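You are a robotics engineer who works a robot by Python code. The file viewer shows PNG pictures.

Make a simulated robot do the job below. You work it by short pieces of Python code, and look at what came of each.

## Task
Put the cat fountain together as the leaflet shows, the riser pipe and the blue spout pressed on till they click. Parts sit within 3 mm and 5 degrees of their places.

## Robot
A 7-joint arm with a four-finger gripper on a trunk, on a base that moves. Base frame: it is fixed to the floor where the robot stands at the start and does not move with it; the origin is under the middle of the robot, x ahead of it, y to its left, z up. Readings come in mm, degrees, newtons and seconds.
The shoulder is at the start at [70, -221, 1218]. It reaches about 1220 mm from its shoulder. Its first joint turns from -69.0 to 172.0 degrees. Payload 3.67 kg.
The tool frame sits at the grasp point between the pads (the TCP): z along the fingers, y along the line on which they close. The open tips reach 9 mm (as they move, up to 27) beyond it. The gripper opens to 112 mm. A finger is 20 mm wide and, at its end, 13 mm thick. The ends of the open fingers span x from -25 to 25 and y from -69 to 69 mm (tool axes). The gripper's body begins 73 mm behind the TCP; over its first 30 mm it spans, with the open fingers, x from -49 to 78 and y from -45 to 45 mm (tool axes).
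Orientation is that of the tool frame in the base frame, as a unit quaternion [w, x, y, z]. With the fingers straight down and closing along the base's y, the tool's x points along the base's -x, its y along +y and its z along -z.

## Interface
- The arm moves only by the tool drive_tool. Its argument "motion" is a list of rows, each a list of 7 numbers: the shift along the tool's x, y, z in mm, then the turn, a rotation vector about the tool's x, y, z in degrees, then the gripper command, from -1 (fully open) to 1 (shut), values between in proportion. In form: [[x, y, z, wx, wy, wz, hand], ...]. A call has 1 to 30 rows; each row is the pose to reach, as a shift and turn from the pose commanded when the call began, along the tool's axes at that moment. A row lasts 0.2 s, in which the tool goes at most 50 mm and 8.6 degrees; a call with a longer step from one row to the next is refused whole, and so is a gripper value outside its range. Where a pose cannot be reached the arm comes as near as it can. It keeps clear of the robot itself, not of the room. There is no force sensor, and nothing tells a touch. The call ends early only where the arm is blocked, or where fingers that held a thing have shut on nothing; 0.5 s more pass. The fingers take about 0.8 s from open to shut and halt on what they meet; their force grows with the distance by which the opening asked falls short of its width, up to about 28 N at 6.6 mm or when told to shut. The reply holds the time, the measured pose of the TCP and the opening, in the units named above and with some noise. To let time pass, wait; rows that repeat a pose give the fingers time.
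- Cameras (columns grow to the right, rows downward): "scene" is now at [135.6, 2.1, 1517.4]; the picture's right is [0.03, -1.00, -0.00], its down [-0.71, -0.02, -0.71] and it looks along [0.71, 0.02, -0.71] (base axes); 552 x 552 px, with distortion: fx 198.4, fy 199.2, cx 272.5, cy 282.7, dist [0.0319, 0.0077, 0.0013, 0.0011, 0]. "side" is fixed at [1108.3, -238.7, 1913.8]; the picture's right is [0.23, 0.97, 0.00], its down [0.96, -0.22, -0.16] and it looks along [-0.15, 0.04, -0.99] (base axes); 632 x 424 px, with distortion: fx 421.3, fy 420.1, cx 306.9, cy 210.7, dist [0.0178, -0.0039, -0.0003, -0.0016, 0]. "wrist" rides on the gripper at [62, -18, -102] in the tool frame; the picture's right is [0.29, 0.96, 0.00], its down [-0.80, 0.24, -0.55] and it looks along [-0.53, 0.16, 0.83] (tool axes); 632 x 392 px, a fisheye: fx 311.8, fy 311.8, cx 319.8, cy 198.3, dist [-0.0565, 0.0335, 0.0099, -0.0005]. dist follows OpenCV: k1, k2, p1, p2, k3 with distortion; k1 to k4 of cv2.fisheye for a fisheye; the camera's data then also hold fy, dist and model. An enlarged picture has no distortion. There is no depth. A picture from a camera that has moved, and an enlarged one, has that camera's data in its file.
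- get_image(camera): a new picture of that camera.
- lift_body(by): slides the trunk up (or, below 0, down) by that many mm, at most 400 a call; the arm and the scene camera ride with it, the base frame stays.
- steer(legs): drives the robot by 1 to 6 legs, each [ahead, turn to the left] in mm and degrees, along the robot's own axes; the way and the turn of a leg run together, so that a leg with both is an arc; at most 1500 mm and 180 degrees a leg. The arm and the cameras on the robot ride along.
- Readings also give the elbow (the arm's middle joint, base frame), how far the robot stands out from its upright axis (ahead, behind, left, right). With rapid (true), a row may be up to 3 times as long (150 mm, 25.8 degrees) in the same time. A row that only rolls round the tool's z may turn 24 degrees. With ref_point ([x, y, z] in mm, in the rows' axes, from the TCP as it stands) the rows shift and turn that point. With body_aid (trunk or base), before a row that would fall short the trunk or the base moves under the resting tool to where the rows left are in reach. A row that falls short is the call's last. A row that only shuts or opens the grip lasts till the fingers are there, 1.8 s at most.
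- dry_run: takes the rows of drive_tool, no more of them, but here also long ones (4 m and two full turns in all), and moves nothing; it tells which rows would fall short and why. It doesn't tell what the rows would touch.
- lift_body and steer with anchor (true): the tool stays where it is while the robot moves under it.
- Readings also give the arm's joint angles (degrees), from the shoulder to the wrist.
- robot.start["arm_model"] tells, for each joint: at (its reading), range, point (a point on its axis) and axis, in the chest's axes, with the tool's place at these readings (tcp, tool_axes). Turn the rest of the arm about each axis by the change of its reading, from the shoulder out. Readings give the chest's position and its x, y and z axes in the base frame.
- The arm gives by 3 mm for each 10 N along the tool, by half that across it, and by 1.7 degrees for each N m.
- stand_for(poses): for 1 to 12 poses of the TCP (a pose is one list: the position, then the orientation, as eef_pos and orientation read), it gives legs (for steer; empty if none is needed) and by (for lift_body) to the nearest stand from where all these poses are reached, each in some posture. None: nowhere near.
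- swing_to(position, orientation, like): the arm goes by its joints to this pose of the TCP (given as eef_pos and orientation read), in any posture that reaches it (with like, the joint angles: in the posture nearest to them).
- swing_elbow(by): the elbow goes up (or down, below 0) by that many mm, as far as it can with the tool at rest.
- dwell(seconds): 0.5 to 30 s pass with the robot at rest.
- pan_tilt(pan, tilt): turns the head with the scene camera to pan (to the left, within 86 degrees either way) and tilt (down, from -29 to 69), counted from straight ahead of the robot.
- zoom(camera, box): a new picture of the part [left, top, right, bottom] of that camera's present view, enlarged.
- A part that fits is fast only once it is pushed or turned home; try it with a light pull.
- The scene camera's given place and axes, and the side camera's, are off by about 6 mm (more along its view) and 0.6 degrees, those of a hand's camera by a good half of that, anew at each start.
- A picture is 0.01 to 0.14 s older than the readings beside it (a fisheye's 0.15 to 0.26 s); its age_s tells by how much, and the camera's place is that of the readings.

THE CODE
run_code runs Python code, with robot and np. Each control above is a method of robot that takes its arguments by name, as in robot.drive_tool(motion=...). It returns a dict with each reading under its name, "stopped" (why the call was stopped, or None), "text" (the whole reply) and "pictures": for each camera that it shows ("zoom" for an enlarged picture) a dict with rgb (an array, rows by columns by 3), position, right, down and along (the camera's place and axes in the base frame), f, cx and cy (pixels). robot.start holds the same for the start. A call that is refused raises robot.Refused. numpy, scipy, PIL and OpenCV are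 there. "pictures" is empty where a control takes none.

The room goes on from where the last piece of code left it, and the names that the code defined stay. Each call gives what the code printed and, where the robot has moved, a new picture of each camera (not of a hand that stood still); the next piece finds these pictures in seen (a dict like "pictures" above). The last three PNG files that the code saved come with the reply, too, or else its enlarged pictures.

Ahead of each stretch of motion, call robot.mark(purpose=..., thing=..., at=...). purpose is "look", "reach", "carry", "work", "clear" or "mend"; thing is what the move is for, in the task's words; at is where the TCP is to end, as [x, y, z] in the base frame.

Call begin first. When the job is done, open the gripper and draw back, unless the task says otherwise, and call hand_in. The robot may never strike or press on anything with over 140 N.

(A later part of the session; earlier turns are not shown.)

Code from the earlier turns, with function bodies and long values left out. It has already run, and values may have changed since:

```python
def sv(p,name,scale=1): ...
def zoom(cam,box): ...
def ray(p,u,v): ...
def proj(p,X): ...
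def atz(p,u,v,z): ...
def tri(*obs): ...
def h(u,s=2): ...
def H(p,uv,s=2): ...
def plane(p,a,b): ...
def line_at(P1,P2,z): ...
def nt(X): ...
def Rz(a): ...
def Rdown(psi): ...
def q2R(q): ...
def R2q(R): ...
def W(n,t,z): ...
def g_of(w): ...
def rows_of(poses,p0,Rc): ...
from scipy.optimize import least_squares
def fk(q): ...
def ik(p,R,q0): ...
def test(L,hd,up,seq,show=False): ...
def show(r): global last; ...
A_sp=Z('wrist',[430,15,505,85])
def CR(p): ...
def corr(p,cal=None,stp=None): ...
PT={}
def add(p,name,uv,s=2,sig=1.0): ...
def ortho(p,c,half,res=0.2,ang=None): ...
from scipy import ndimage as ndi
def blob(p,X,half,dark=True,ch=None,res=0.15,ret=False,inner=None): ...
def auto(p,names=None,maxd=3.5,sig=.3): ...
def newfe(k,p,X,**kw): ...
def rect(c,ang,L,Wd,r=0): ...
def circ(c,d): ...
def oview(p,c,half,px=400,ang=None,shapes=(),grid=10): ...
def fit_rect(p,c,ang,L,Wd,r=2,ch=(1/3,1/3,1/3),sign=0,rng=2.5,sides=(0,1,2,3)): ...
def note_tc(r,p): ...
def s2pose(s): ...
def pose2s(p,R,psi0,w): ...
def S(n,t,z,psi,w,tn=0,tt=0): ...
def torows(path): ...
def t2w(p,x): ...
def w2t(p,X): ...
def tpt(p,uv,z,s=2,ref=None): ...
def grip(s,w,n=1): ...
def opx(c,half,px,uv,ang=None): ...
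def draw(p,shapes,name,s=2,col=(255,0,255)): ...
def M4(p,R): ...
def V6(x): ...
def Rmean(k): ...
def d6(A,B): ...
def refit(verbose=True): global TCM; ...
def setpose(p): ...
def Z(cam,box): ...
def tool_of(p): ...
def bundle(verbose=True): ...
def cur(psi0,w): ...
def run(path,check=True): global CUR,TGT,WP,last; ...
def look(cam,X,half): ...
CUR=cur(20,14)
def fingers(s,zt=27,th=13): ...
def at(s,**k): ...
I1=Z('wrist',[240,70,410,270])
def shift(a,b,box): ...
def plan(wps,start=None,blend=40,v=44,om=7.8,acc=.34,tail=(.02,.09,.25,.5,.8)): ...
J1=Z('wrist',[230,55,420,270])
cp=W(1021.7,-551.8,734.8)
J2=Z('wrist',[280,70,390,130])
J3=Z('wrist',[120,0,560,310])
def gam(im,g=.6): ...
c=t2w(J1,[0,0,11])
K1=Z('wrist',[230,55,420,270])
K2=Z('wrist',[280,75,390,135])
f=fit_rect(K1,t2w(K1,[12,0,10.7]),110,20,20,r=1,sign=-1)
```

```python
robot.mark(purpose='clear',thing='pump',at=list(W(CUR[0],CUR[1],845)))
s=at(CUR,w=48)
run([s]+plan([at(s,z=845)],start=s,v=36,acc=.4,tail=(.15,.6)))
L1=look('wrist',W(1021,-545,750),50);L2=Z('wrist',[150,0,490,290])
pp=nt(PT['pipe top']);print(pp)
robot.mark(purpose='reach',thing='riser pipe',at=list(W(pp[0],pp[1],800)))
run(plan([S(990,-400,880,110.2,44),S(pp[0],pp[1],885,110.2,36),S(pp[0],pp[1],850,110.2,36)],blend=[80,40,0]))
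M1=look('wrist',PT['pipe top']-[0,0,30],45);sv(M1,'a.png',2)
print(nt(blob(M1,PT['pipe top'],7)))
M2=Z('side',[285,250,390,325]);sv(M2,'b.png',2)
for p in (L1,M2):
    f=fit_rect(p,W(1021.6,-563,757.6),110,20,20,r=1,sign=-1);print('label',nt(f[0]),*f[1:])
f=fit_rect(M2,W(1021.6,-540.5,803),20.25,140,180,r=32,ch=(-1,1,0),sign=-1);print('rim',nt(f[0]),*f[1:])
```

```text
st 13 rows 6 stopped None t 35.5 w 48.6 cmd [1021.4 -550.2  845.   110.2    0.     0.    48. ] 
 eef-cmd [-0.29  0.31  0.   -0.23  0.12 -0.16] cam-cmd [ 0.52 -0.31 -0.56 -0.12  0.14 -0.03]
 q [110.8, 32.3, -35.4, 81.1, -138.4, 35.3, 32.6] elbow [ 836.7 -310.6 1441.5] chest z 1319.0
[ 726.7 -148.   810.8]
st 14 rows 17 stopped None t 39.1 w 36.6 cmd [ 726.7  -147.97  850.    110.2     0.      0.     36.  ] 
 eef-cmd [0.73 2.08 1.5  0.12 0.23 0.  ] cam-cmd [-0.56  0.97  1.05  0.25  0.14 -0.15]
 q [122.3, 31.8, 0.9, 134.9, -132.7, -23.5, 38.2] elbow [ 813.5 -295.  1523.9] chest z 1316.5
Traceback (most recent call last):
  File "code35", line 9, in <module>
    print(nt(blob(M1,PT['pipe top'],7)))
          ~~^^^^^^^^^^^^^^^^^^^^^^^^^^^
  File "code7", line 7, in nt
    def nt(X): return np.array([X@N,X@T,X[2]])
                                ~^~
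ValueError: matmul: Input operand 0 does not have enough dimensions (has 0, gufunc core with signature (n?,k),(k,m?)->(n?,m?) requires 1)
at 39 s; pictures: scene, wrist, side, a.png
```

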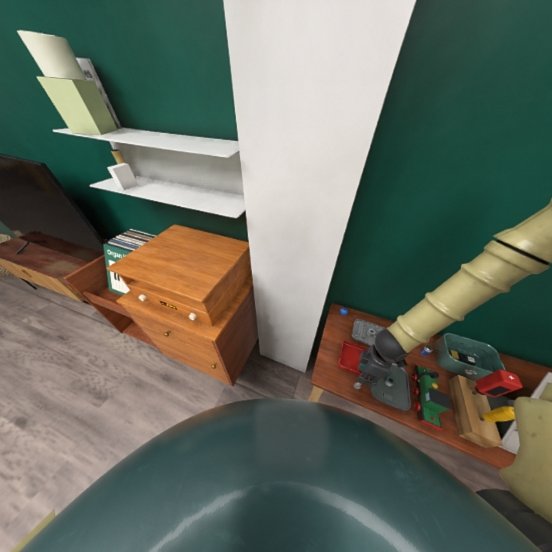

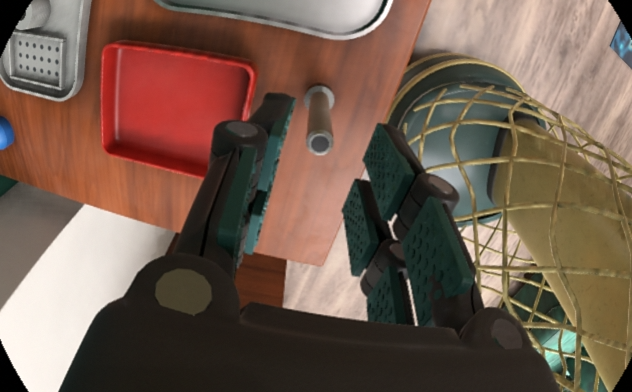

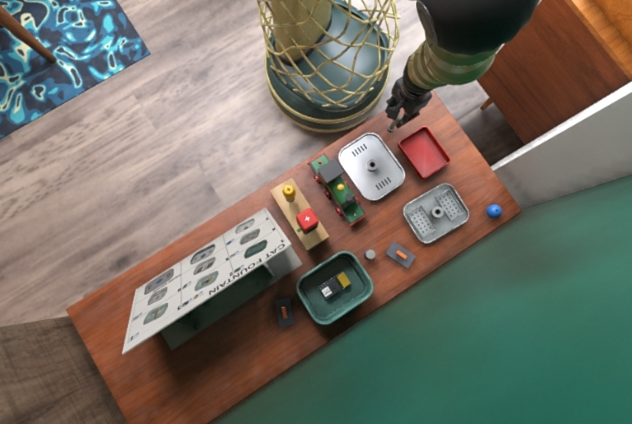

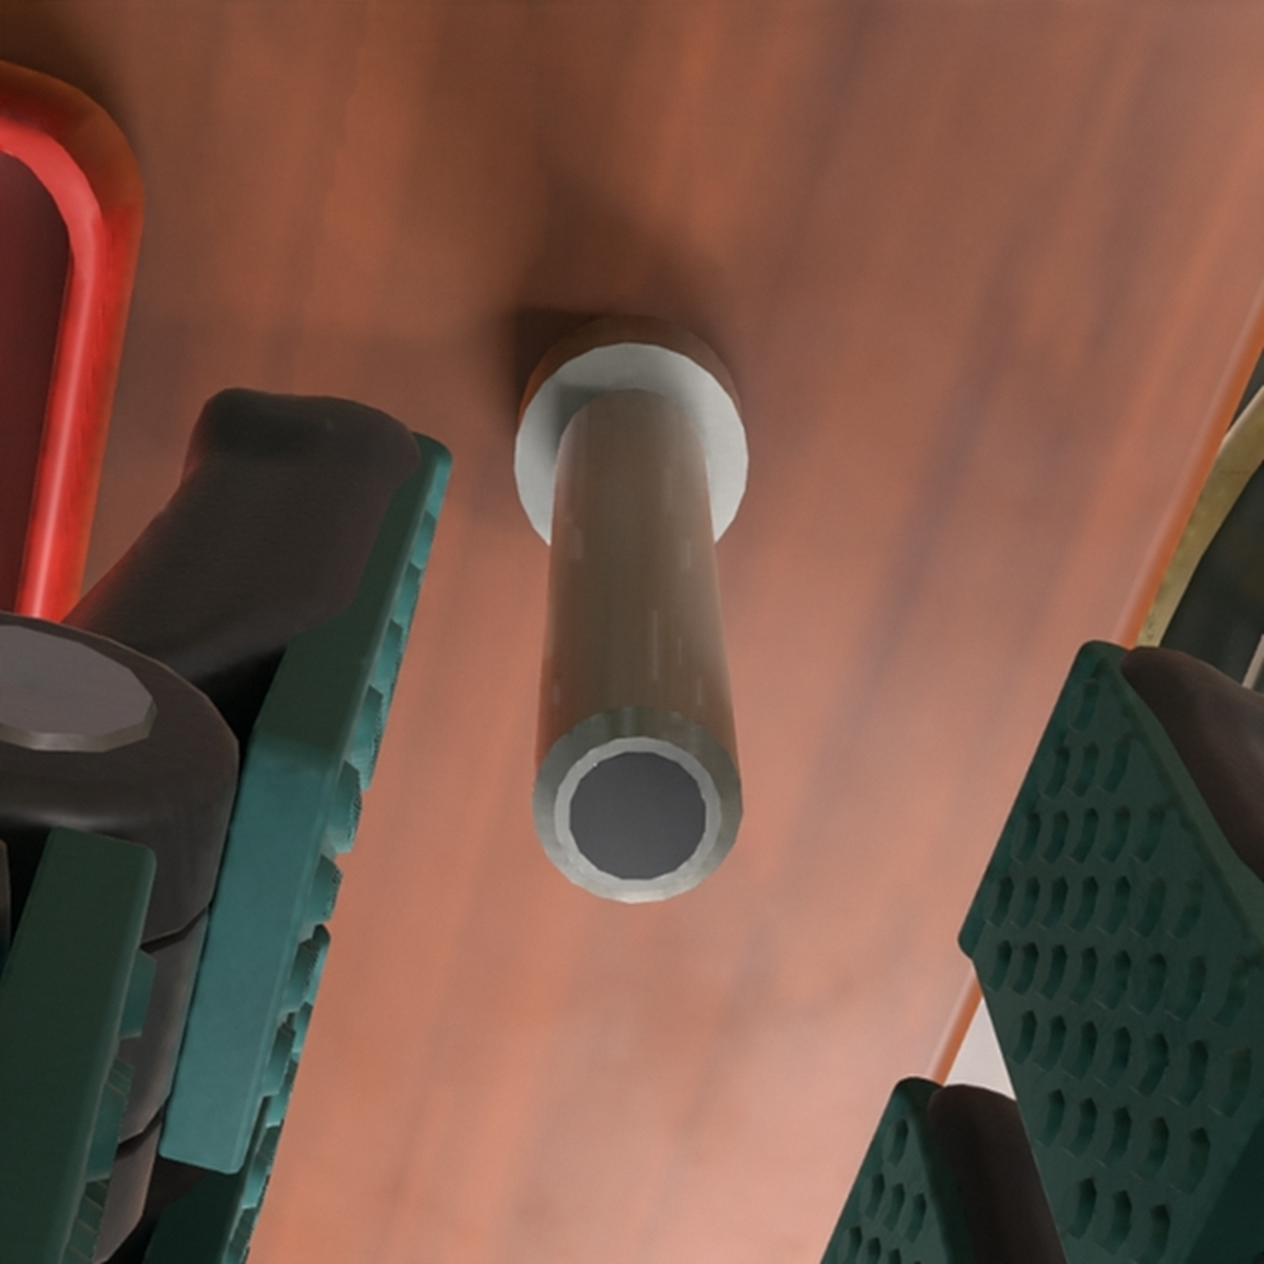

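```python
def fit_circ(p,c,d,ch=(1/3,1/3,1/3),sign=0,rng=1.5,angs=None,fixd=False):
    q=corr(p);g=p['rgb'].astype(np.float32)@np.array(ch,np.float32);c=np.array(c,float);r=d/2
    for it in range(4):
        A=[];b=[]
        for a in np.radians(np.arange(0,360,4) if angs is None else angs):
            n_=np.array([np.cos(a),np.sin(a),0]);o=np.arange(-rng,rng,.03);uv=proj(q,c+n_*(r+o)[:,None])
            if uv.min()<0 or uv[:,0].max()>g.shape[1]-1 or uv[:,1].max()>g.shape[0]-1: continue
            v=ndi.gaussian_filter1d(ndi.map_coordinates(g,[uv[:,1],uv[:,0]],order=1),5,order=1,mode='nearest')
            v=np.abs(v) if sign==0 else v*sign
            A.append([n_[0],n_[1],0 if fixd else 1]);b.append(o[v.argmax()])
        A=np.array(A);b=np.array(b)
        x=least_squares(lambda x:np.r_[A@x-b,x[2]*.01],np.zeros(3),loss='cauchy',f_scale=.2).x
        c[:2]+=x[:2];r+=x[2];rng=max(.6,rng*.6)
    return c,round(2*r,2),round(float(np.median(np.abs(A@x-b))),2)
def pf(l,f,p=None):
    with np.printoptions(precision=2): print(l,nt(f[0]),*f[1:],'' if p is None else w2t(p,f[0]))
def uvz(p,uv,z,s=2): return atz(corr(p),h(uv[0],s),h(uv[1],s),z)
pf('top',fit_circ(M1,uvz(M1,(637,815),810.8),9,sign=1),M1)
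pf('foot',fit_circ(M1,uvz(M1,(631,462),729.5),22,ch=(0,0,1),sign=-1,angs=np.arange(180,430,4)),M1)
pf('foot A',fit_circ(A_sp,uvz(A_sp,(303,549),729.5),22,ch=(0,0,1),sign=-1))
pf('top A',fit_circ(A_sp,PT['pipe top'],9,sign=1))
M2=Z('side',[285,250,390,325]);sv(M2,'b.png',2);M3=Z('scene',[432,325,510,385]);sv(M3,'a.png',2);sv(L1,'c.png',2)
for p in (L1,M2,M3): pf('label',fit_rect(p,W(1021.6,-563,757.6),110,20,20,r=1,sign=-1))
pf('rim',fit_rect(M2,W(1021.6,-540.5,803),20.25,140,180,r=32,ch=(-1,1,0),sign=-1))
```

```text
top [ 727.72 -150.02  810.8 ] 8.92 0.03 [ 2.06 -1.   39.2 ]
foot [ 727.84 -149.76  729.5 ] 21.88 0.03 [  1.8   -1.12 120.5 ]
foot A [ 726.69 -147.92  729.5 ] 22.01 0.04 
top A [ 726.69 -147.95  810.75] 9.02 0.03 
label [1022.04 -561.45  757.6 ] 110.15 20.2 20.2 0.0 
label [1022.06 -563.74  757.6 ] 110.05 20.25 20.27 0.01 
label [1020.36 -563.69  757.6 ] 110.06 20.2 20.23 0.05 
rim [1021.85 -541.21  803.  ] 20.2 140.24 180.21 0.05
at 39 s; pictures: b.png, a.png, c.png
```

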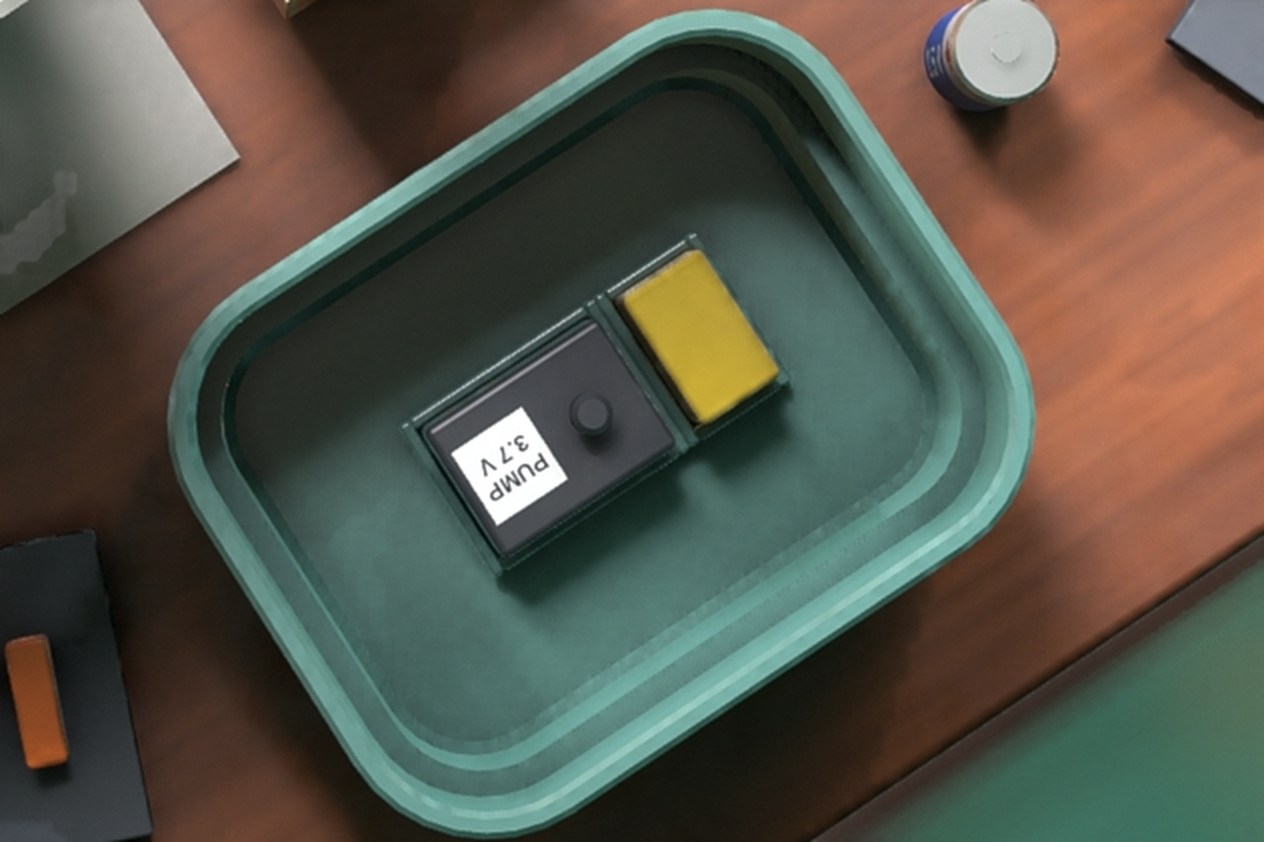

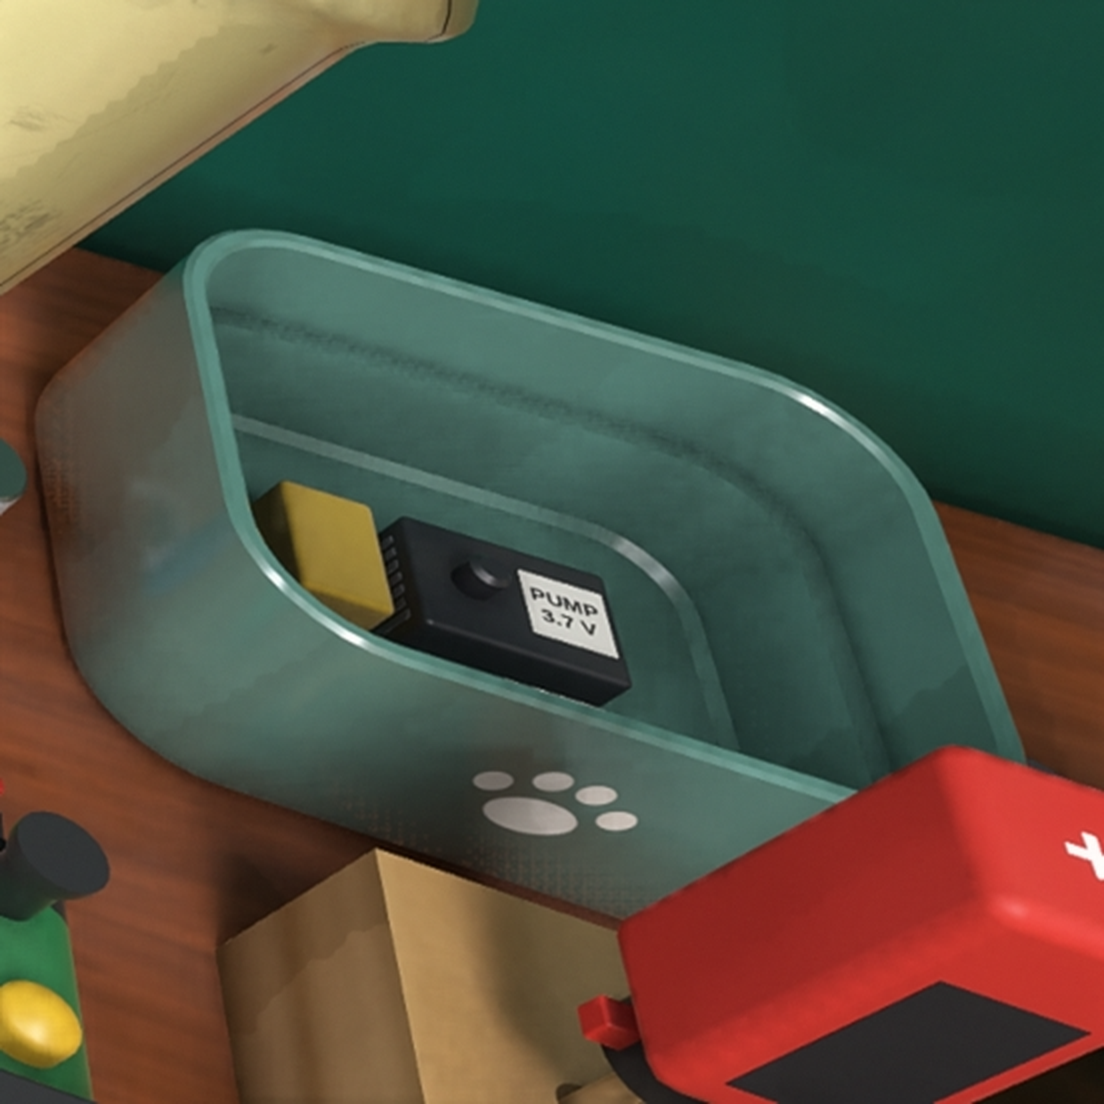

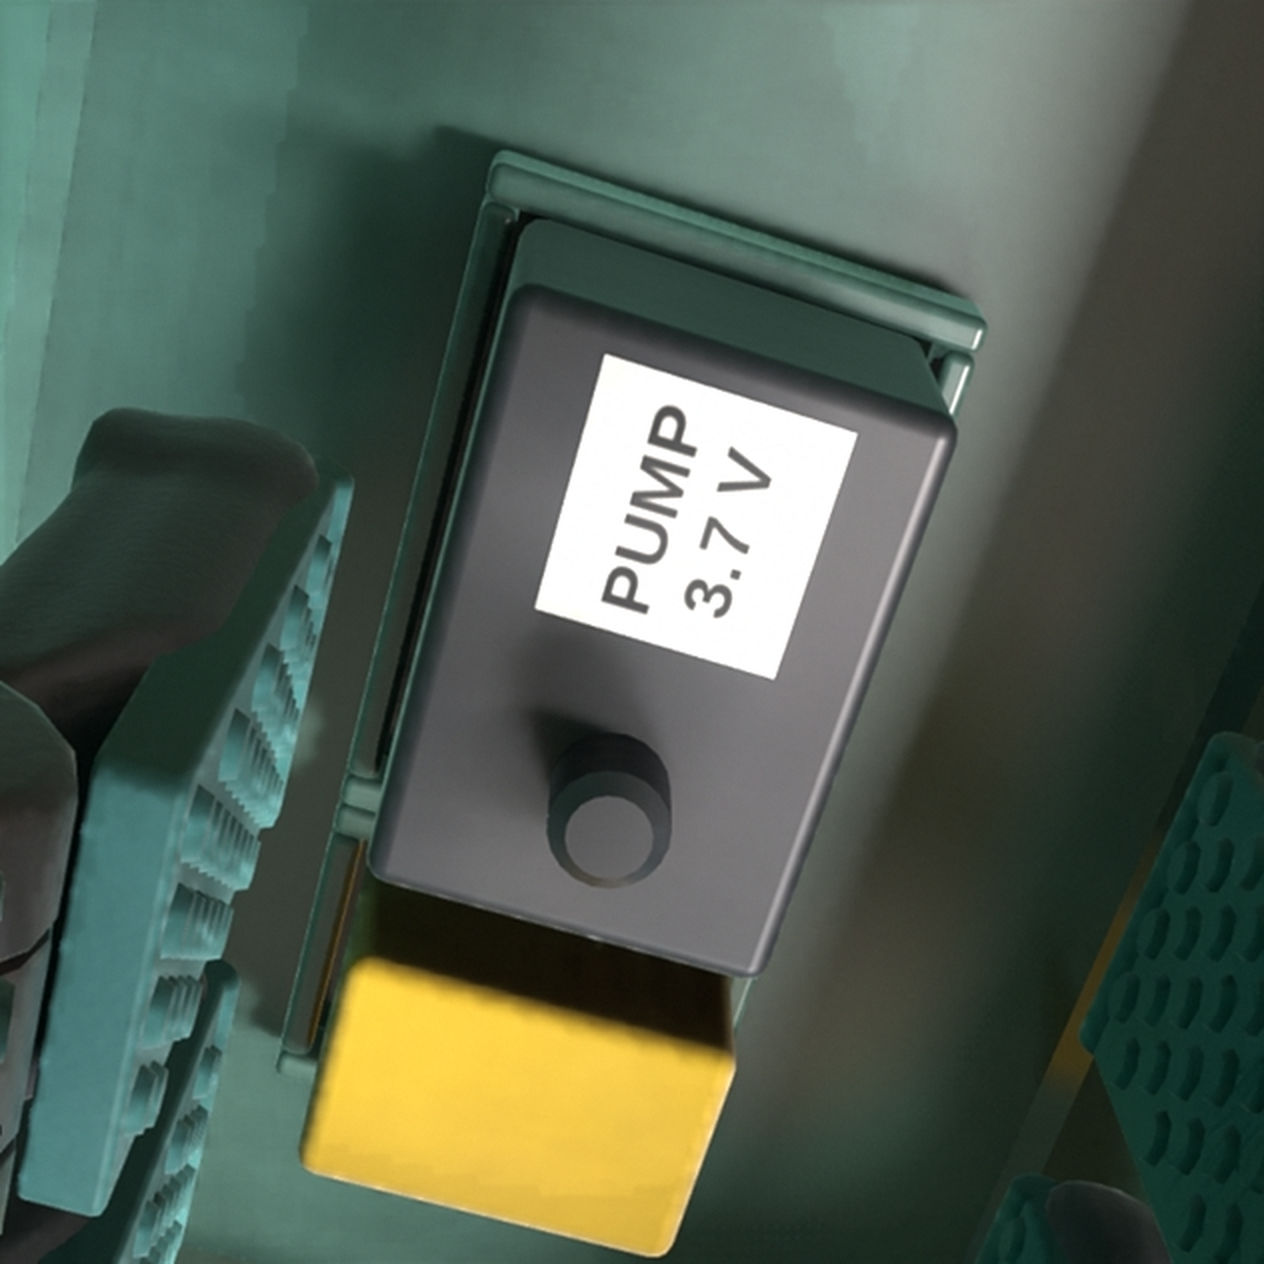

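```python
def circ_free(p,c,d,**kw):
    """centre of a horizontal circle of known diameter; depth from its size"""
    f=fit_circ(p,c,d,**kw);o=corr(p)['position'];return (o+(f[0]-o)*d/f[1],)+f[1:]
run(plan([S(727.6,-149.5,840,110.2,34),S(727.6,-149.5,801,110.2,26)],v=24,blend=5,tail=(.05,.25,.6)))
N1=look('wrist',W(727.6,-149.5,810),14)
f=circ_free(N1,W(727.6,-149.5,809.6),9,sign=1);pf('top',f,N1)
N2=look('wrist',W(727.6,-149.5,728),20)
f2=fit_circ(N2,f[0]-[0,0,81.3],22,ch=(0,0,1),sign=-1,angs=np.arange(180,350,4));pf('foot',f2,N2)
sv(N1,'a.png');sv(N2,'b.png')
```

```text
st 15 rows 6 stopped None t 40.9 w 26.4 cmd [ 727.6 -149.5  801.   110.2    0.     0.    26. ] 
 eef-cmd [-0.16 -0.85  0.3   0.08  0.48  0.  ] cam-cmd [0.15 0.03 0.57 0.14 0.29 0.16]
 q [114.8, 34.2, 4.0, 131.0, -136.6, -25.7, 39.7] elbow [ 832.2 -306.8 1467.1] chest z 1318.7
top [ 726.97 -149.61  811.51] 9.19 0.03 [  0.1    0.63 -10.51]
foot [ 727.29 -149.17  730.21] 21.82 0.03 [-0.33  0.31 70.79]
at 41 s; pictures: scene, wrist, side, a.png, b.png
```

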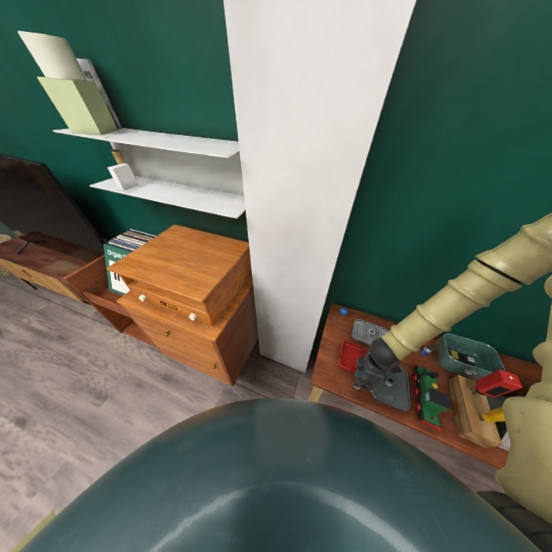

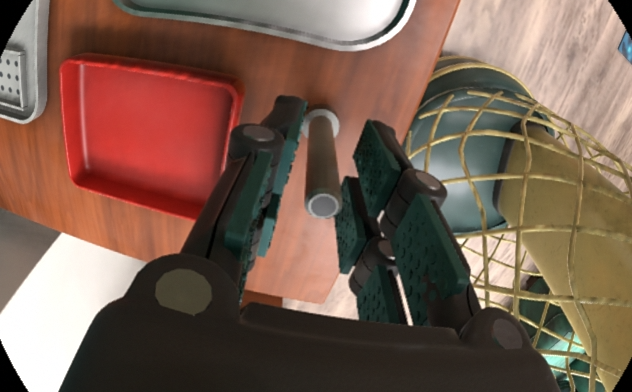

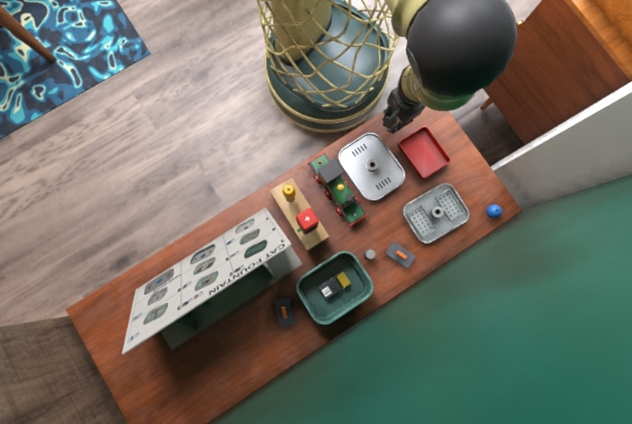

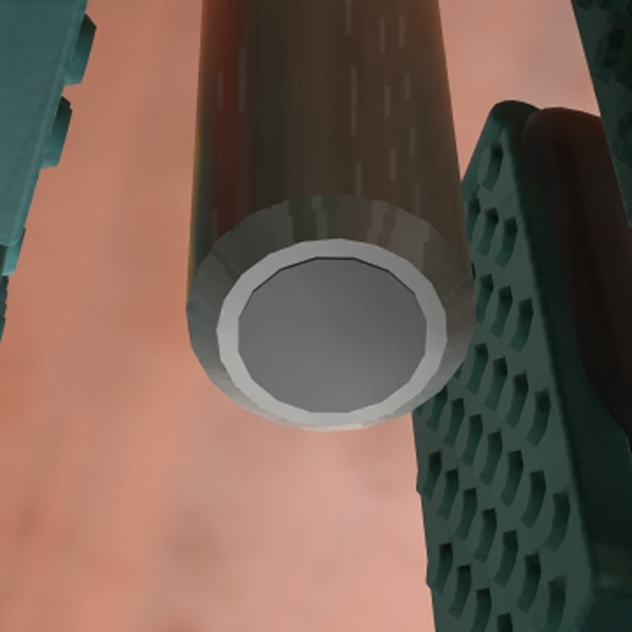

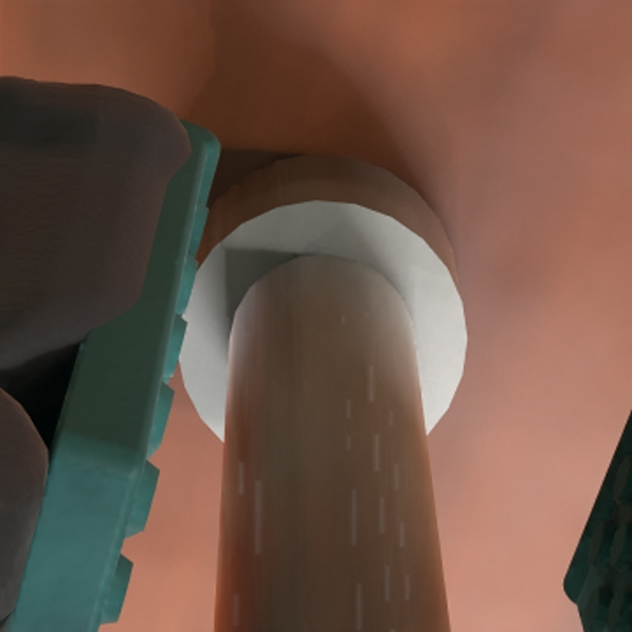

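```python
run(grip(CUR,0))
O1=Z('wrist',[270,90,380,240]);sv(O1,'a.png',2)
pf('top',fit_circ(O1,t2w(O1,[0,0,-10]),9,sign=1),O1)
O2=look('scene',W(727.6,-149.5,770),70);sv(O2,'b.png',2)
```

```text
st 16 rows 1 stopped None t 42.2 w 8.7 cmd [ 727.6 -149.5  801.   110.2    0.     0.     0. ] 
 eef-cmd [ 0.   -0.38 -0.5   0.32 -0.05  0.  ] cam-cmd [-0.21  0.02 -0.02  0.48 -0.2  -0.01]
 q [114.8, 34.8, 4.2, 131.2, -137.3, -26.3, 39.9] elbow [ 829.7 -312.2 1463.1] chest z 1318.7
top [ 727.97 -149.77  811.  ] 9.02 0.03 [  0.28  -0.36 -10.  ]
at 42 s; pictures: scene, wrist, side, a.png, b.png
```

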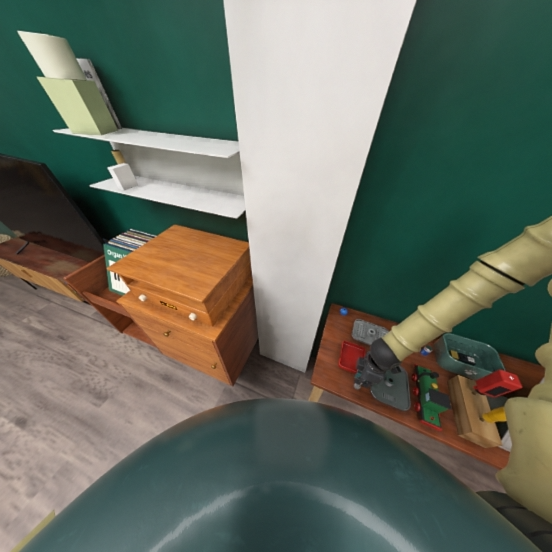

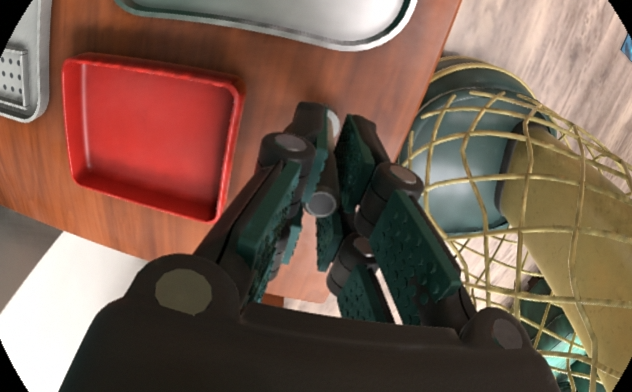

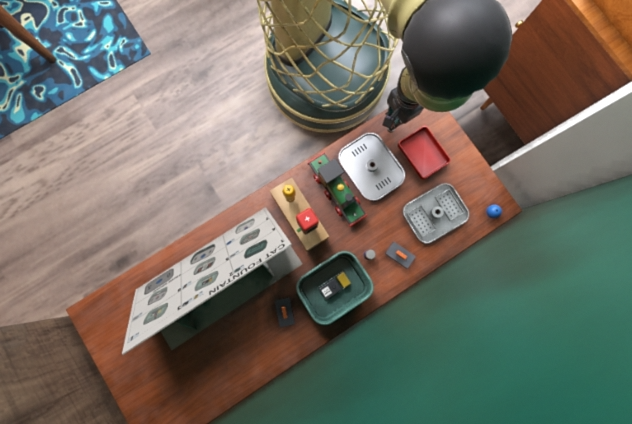

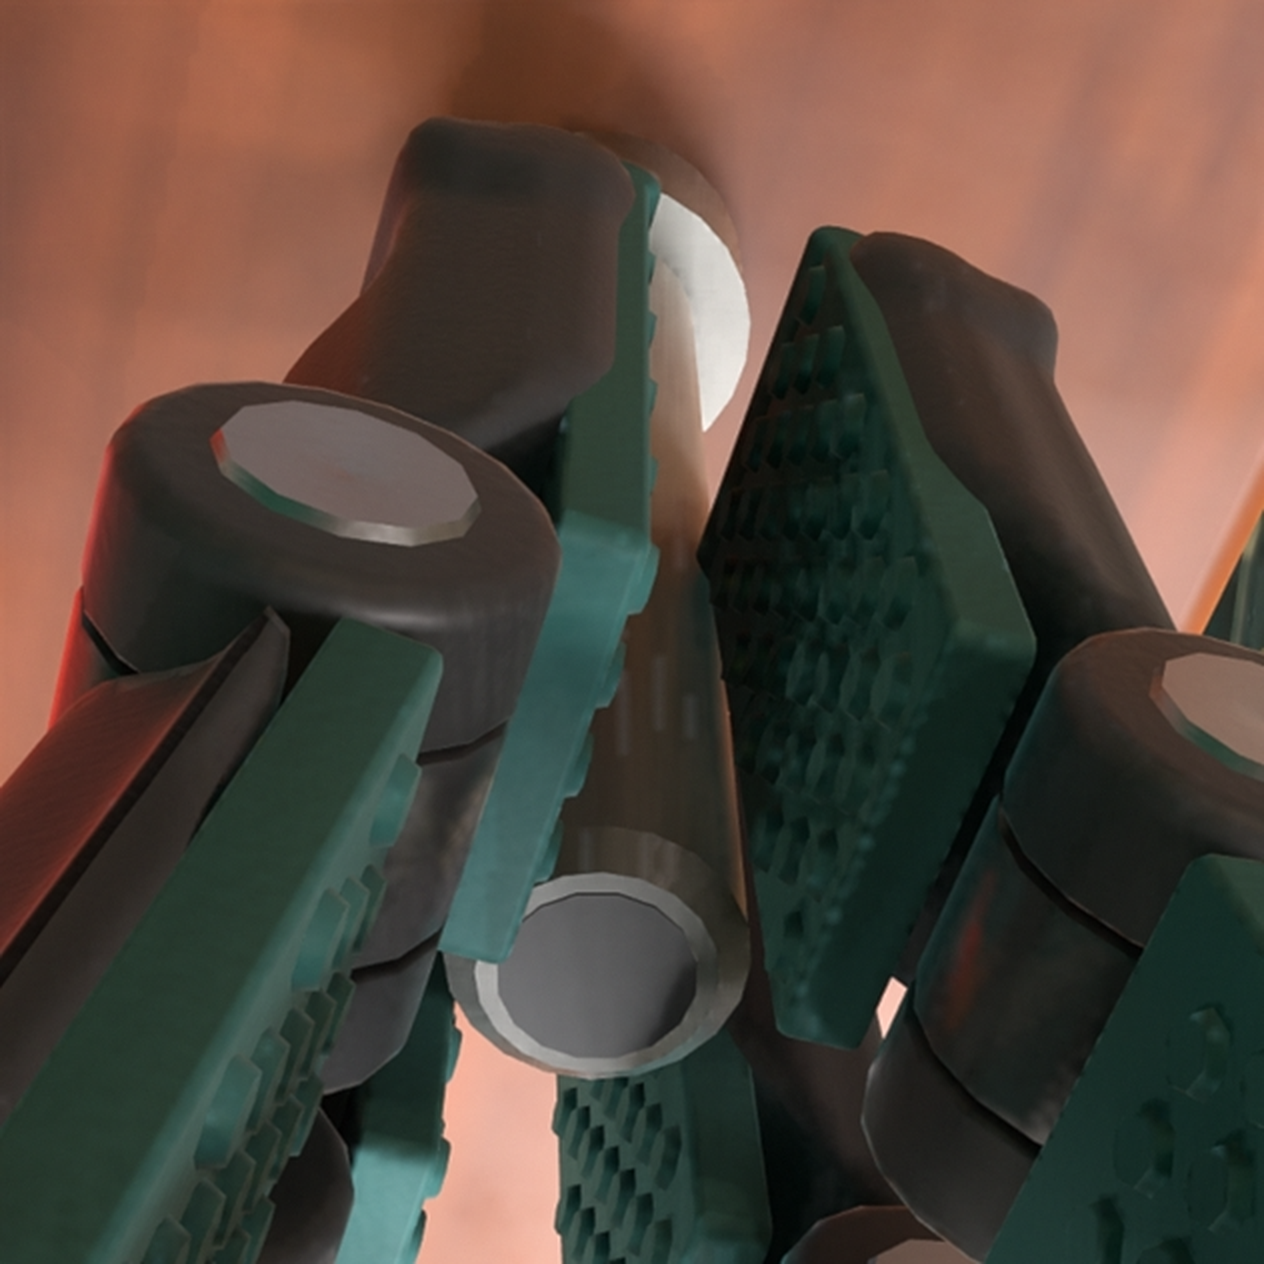

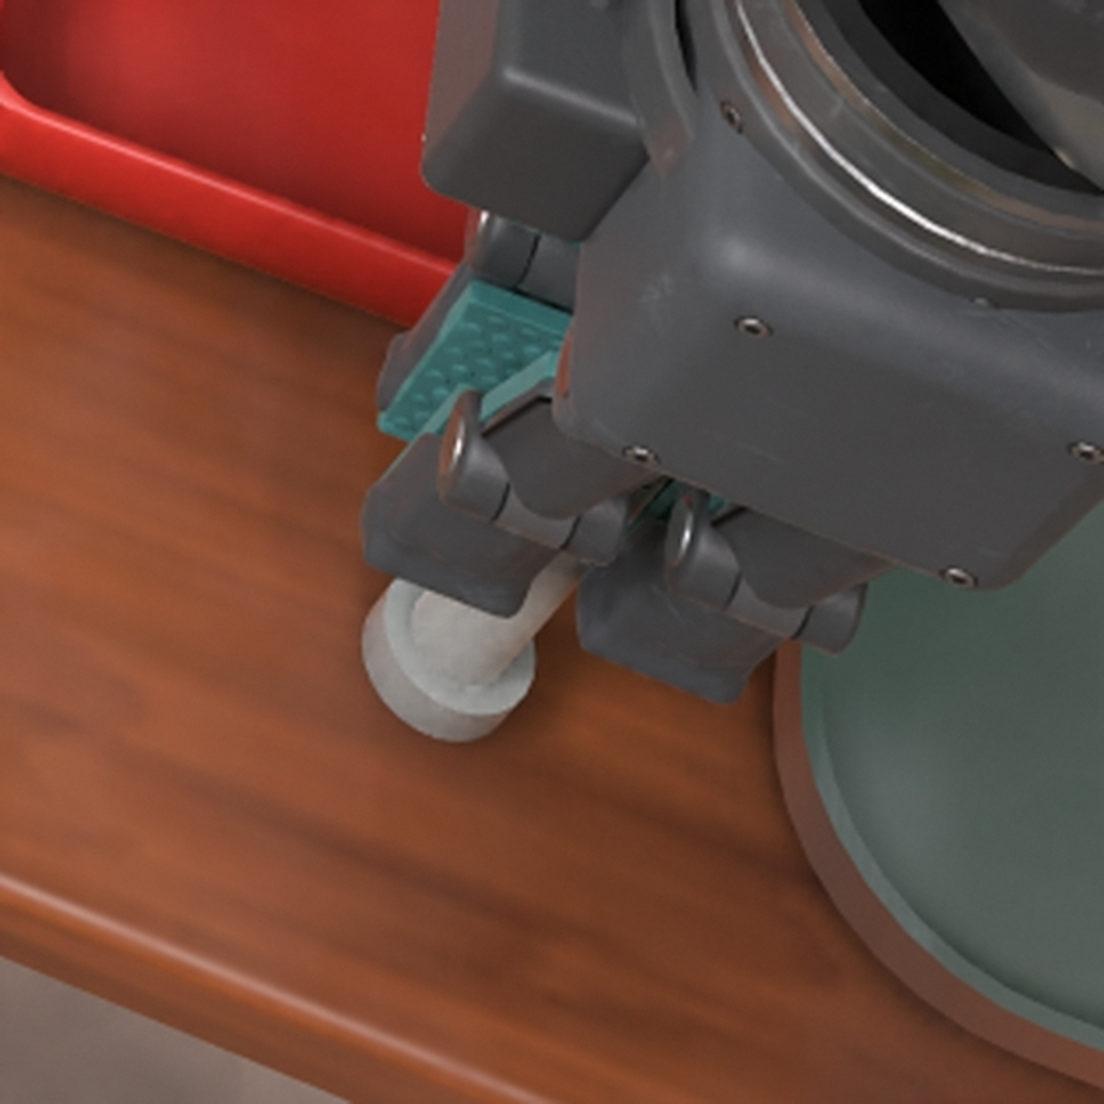

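```python
robot.mark(purpose='carry',thing='riser pipe',at=list(W(1021.6,-539.3,841)))
run(plan([at(CUR,z=870),S(1005,-390,915,110.2,0),S(1021.6,-539.3,915,110.2,0),S(1021.6,-539.3,857,110.2,0)],blend=[40,90,30,0]))
def pipe_check(zl=757.6):
    P1=Z('wrist',[285,60,375,150]);P2=Z('wrist',[295,175,345,225])
    top=circ_free(P2,t2w(P2,[0,0,-10]),9,sign=1);pf('top',top,P2)
    top=fit_circ(P2,t2w(P2,[0,0,-10]),9,sign=1);pf('top',top,P2)
    foot=fit_circ(P1,t2w(P1,[0,0,71.3]),22,ch=(0,0,1),sign=-1,angs=np.arange(180,262,2),fixd=True);pf('foot',foot,P1)
    return P1,P2
P1,P2=pipe_check();sv(P1,'a.png',2)
P3=look('scene',W(1021.6,-540,785),60);sv(P3,'b.png',2)
```

```text
st 17 rows 19 stopped None t 46.3 w 8.7 cmd [1021.6 -539.3  857.   110.2    0.     0.     0. ] 
 eef-cmd [-0.58 -0.06 -1.2  -0.16  0.03  0.  ] cam-cmd [ 0.66 -0.51 -1.02  0.06 -0.04  0.02]
 q [111.8, 30.8, -36.4, 82.6, -137.1, 35.6, 32.0] elbow [ 834.7 -300.1 1450.4] chest z 1318.5
top [1021.85 -539.4   866.7 ] 8.97 0.03 [ 0.1  -0.25 -9.7 ]
top [1021.92 -539.6   867.  ] 8.97 0.03 [  0.3   -0.31 -10.  ]
foot [1021.4  -539.33  785.7 ] 22.0 0.03 [ 0.03  0.2  71.3 ]
at 46 s; pictures: scene, wrist, side, a.png, b.png
```

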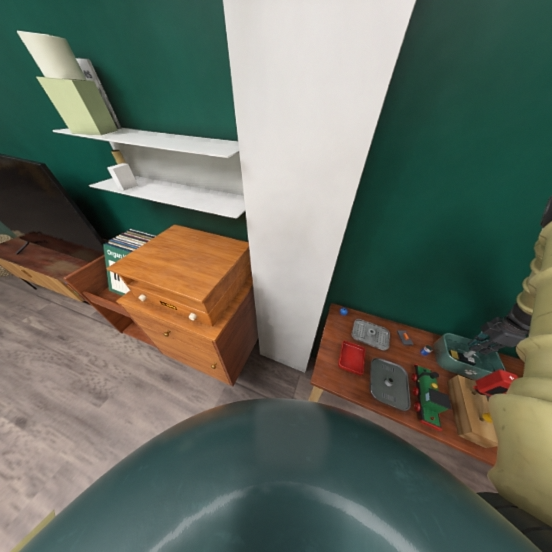

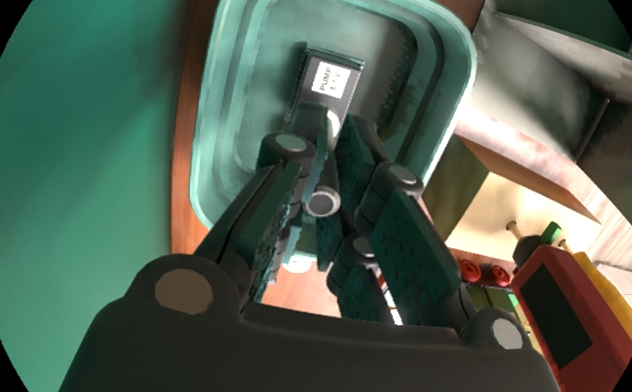

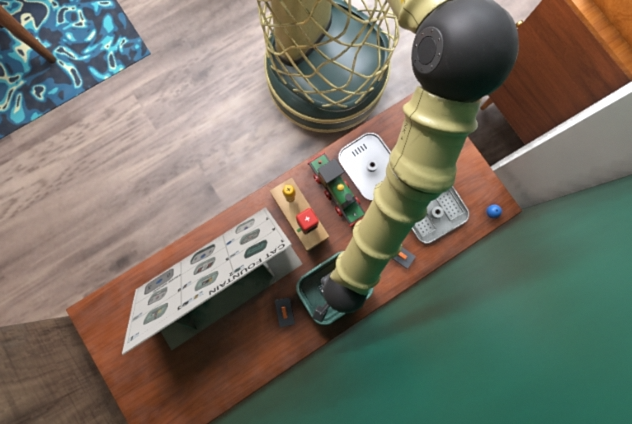

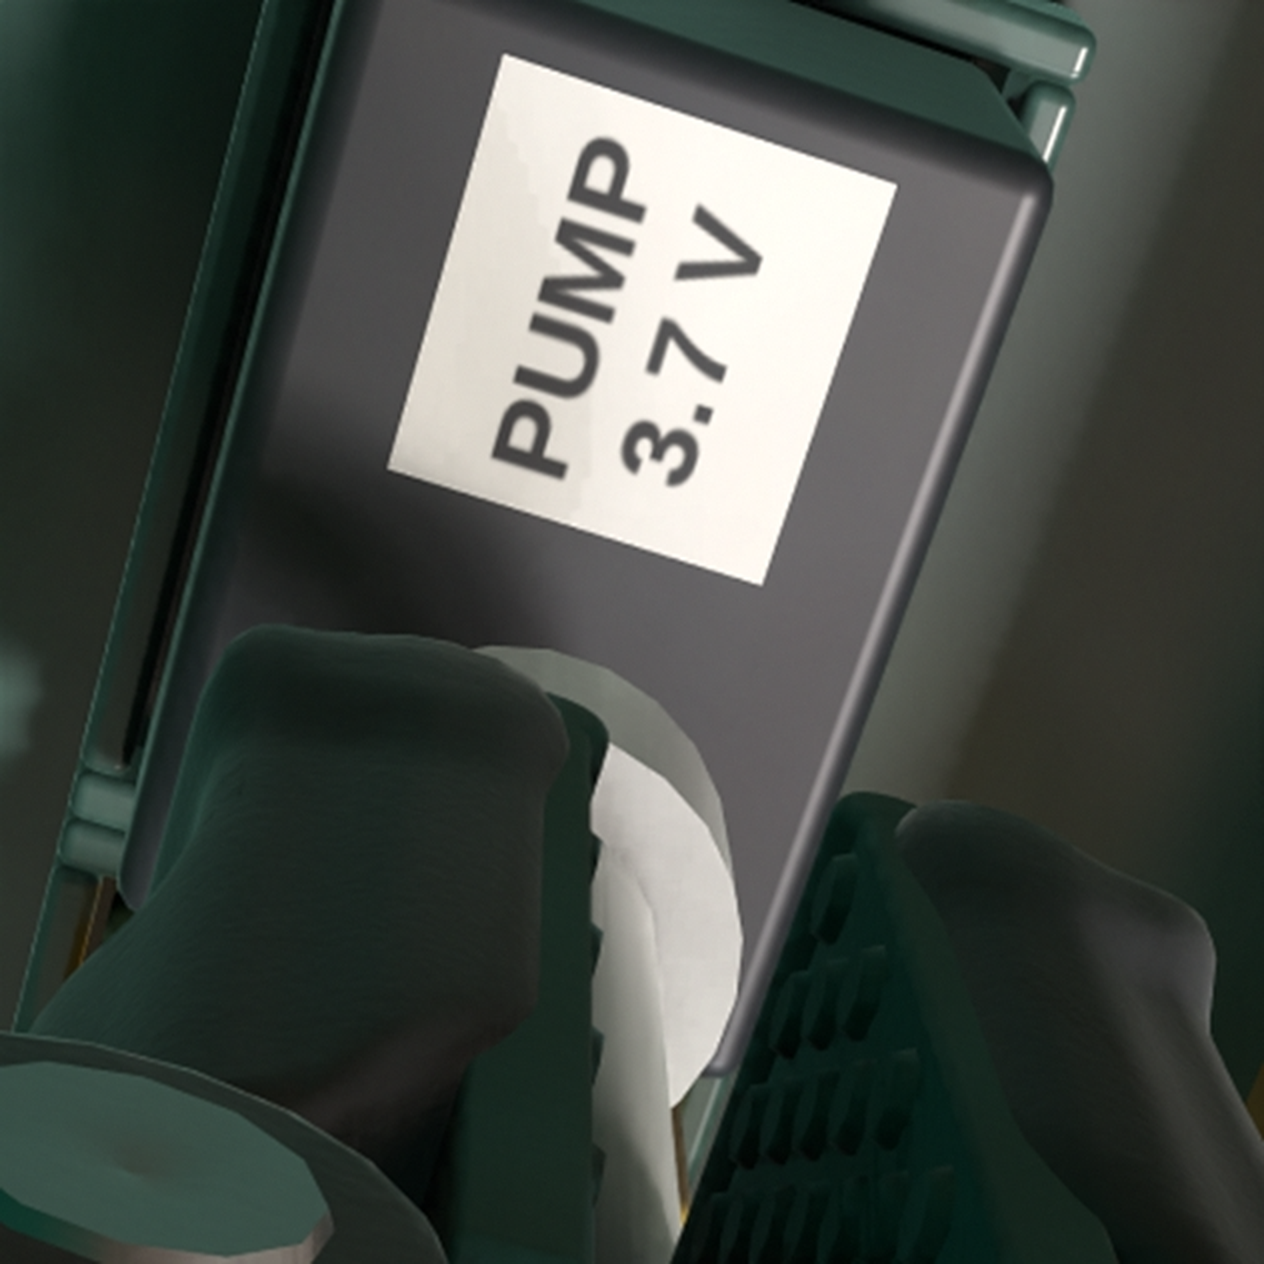

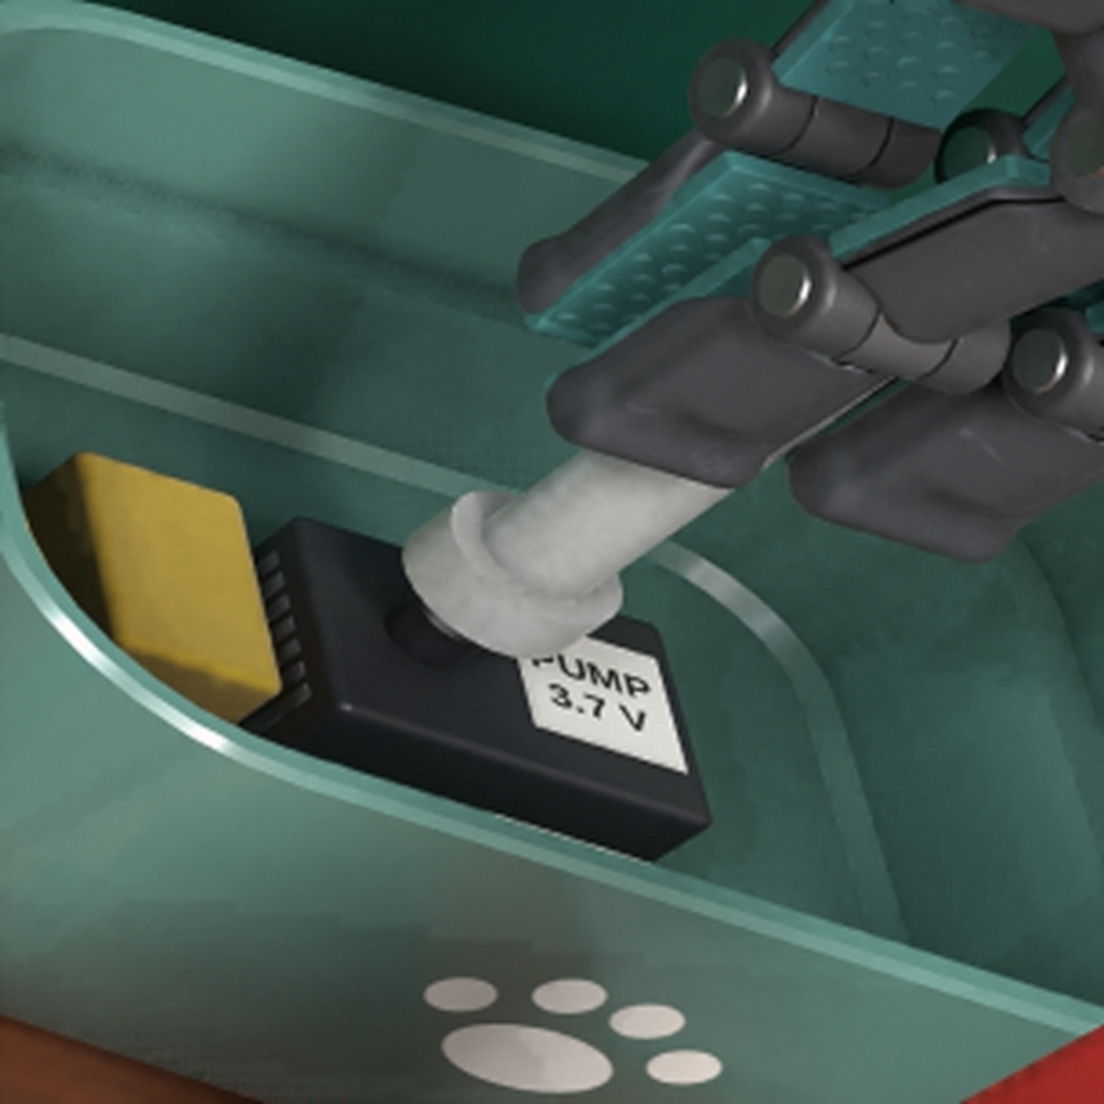

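```python
def label(p,c=None,free=True):
    f=fit_rect(p,W(1021.8,-562.5,757.6) if c is None else c,110,20,20,r=1,sign=-1,rng=2.2);o=corr(p)['position']
    return ((o+(f[0]-o)*20.02/((f[2]+f[3])/2),)+f[1:]) if free else f
pf('label',label(P1,free=False),P1);pf('label',label(P1),P1)
# nipple relative to label, from earlier views
for p,uv in ((J1,(567,930)),(L1,(609,838)),(M2,(592,415))):
    lb=label(p,t2w(p,[12,0,10.7]) if p is J1 else None,free=p is not M2)
    for dz in (7.5,8.5):
        f=fit_circ(p,uvz(p,uv,lb[0][2]+dz),7,sign=-1,rng=.8)
        with np.printoptions(precision=2): print(dz,nt(f[0]-lb[0]),f[1:])
c=t2w(P1,[0,0,83]);draw(P1,[circ(t2w(P1,[0,.2,71.3]),22),circ(t2w(P1,[0,.25,83]),22)],'a.png')
```

```text
label [1021.59 -562.13  757.6 ] 110.06 20.07 20.08 0.0 [22.83  0.29 99.4 ]
label [1021.64 -562.23  758.15] 110.06 20.07 20.08 0.0 [22.93  0.24 98.85]
7.5 [-0.72 24.46  7.5 ] (np.float64(7.13), 0.03)
8.5 [-0.52 23.76  8.5 ] (np.float64(7.06), 0.03)
7.5 [-0.53 23.8   7.5 ] (np.float64(7.06), 0.0)
8.5 [-0.42 23.39  8.5 ] (np.float64(7.02), 0.0)
7.5 [-0.11 23.13  7.5 ] (np.float64(7.03), 0.06)
8.5 [-0.17 23.09  8.5 ] (np.float64(7.03), 0.06)
at 46 s; pictures: a.png
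```

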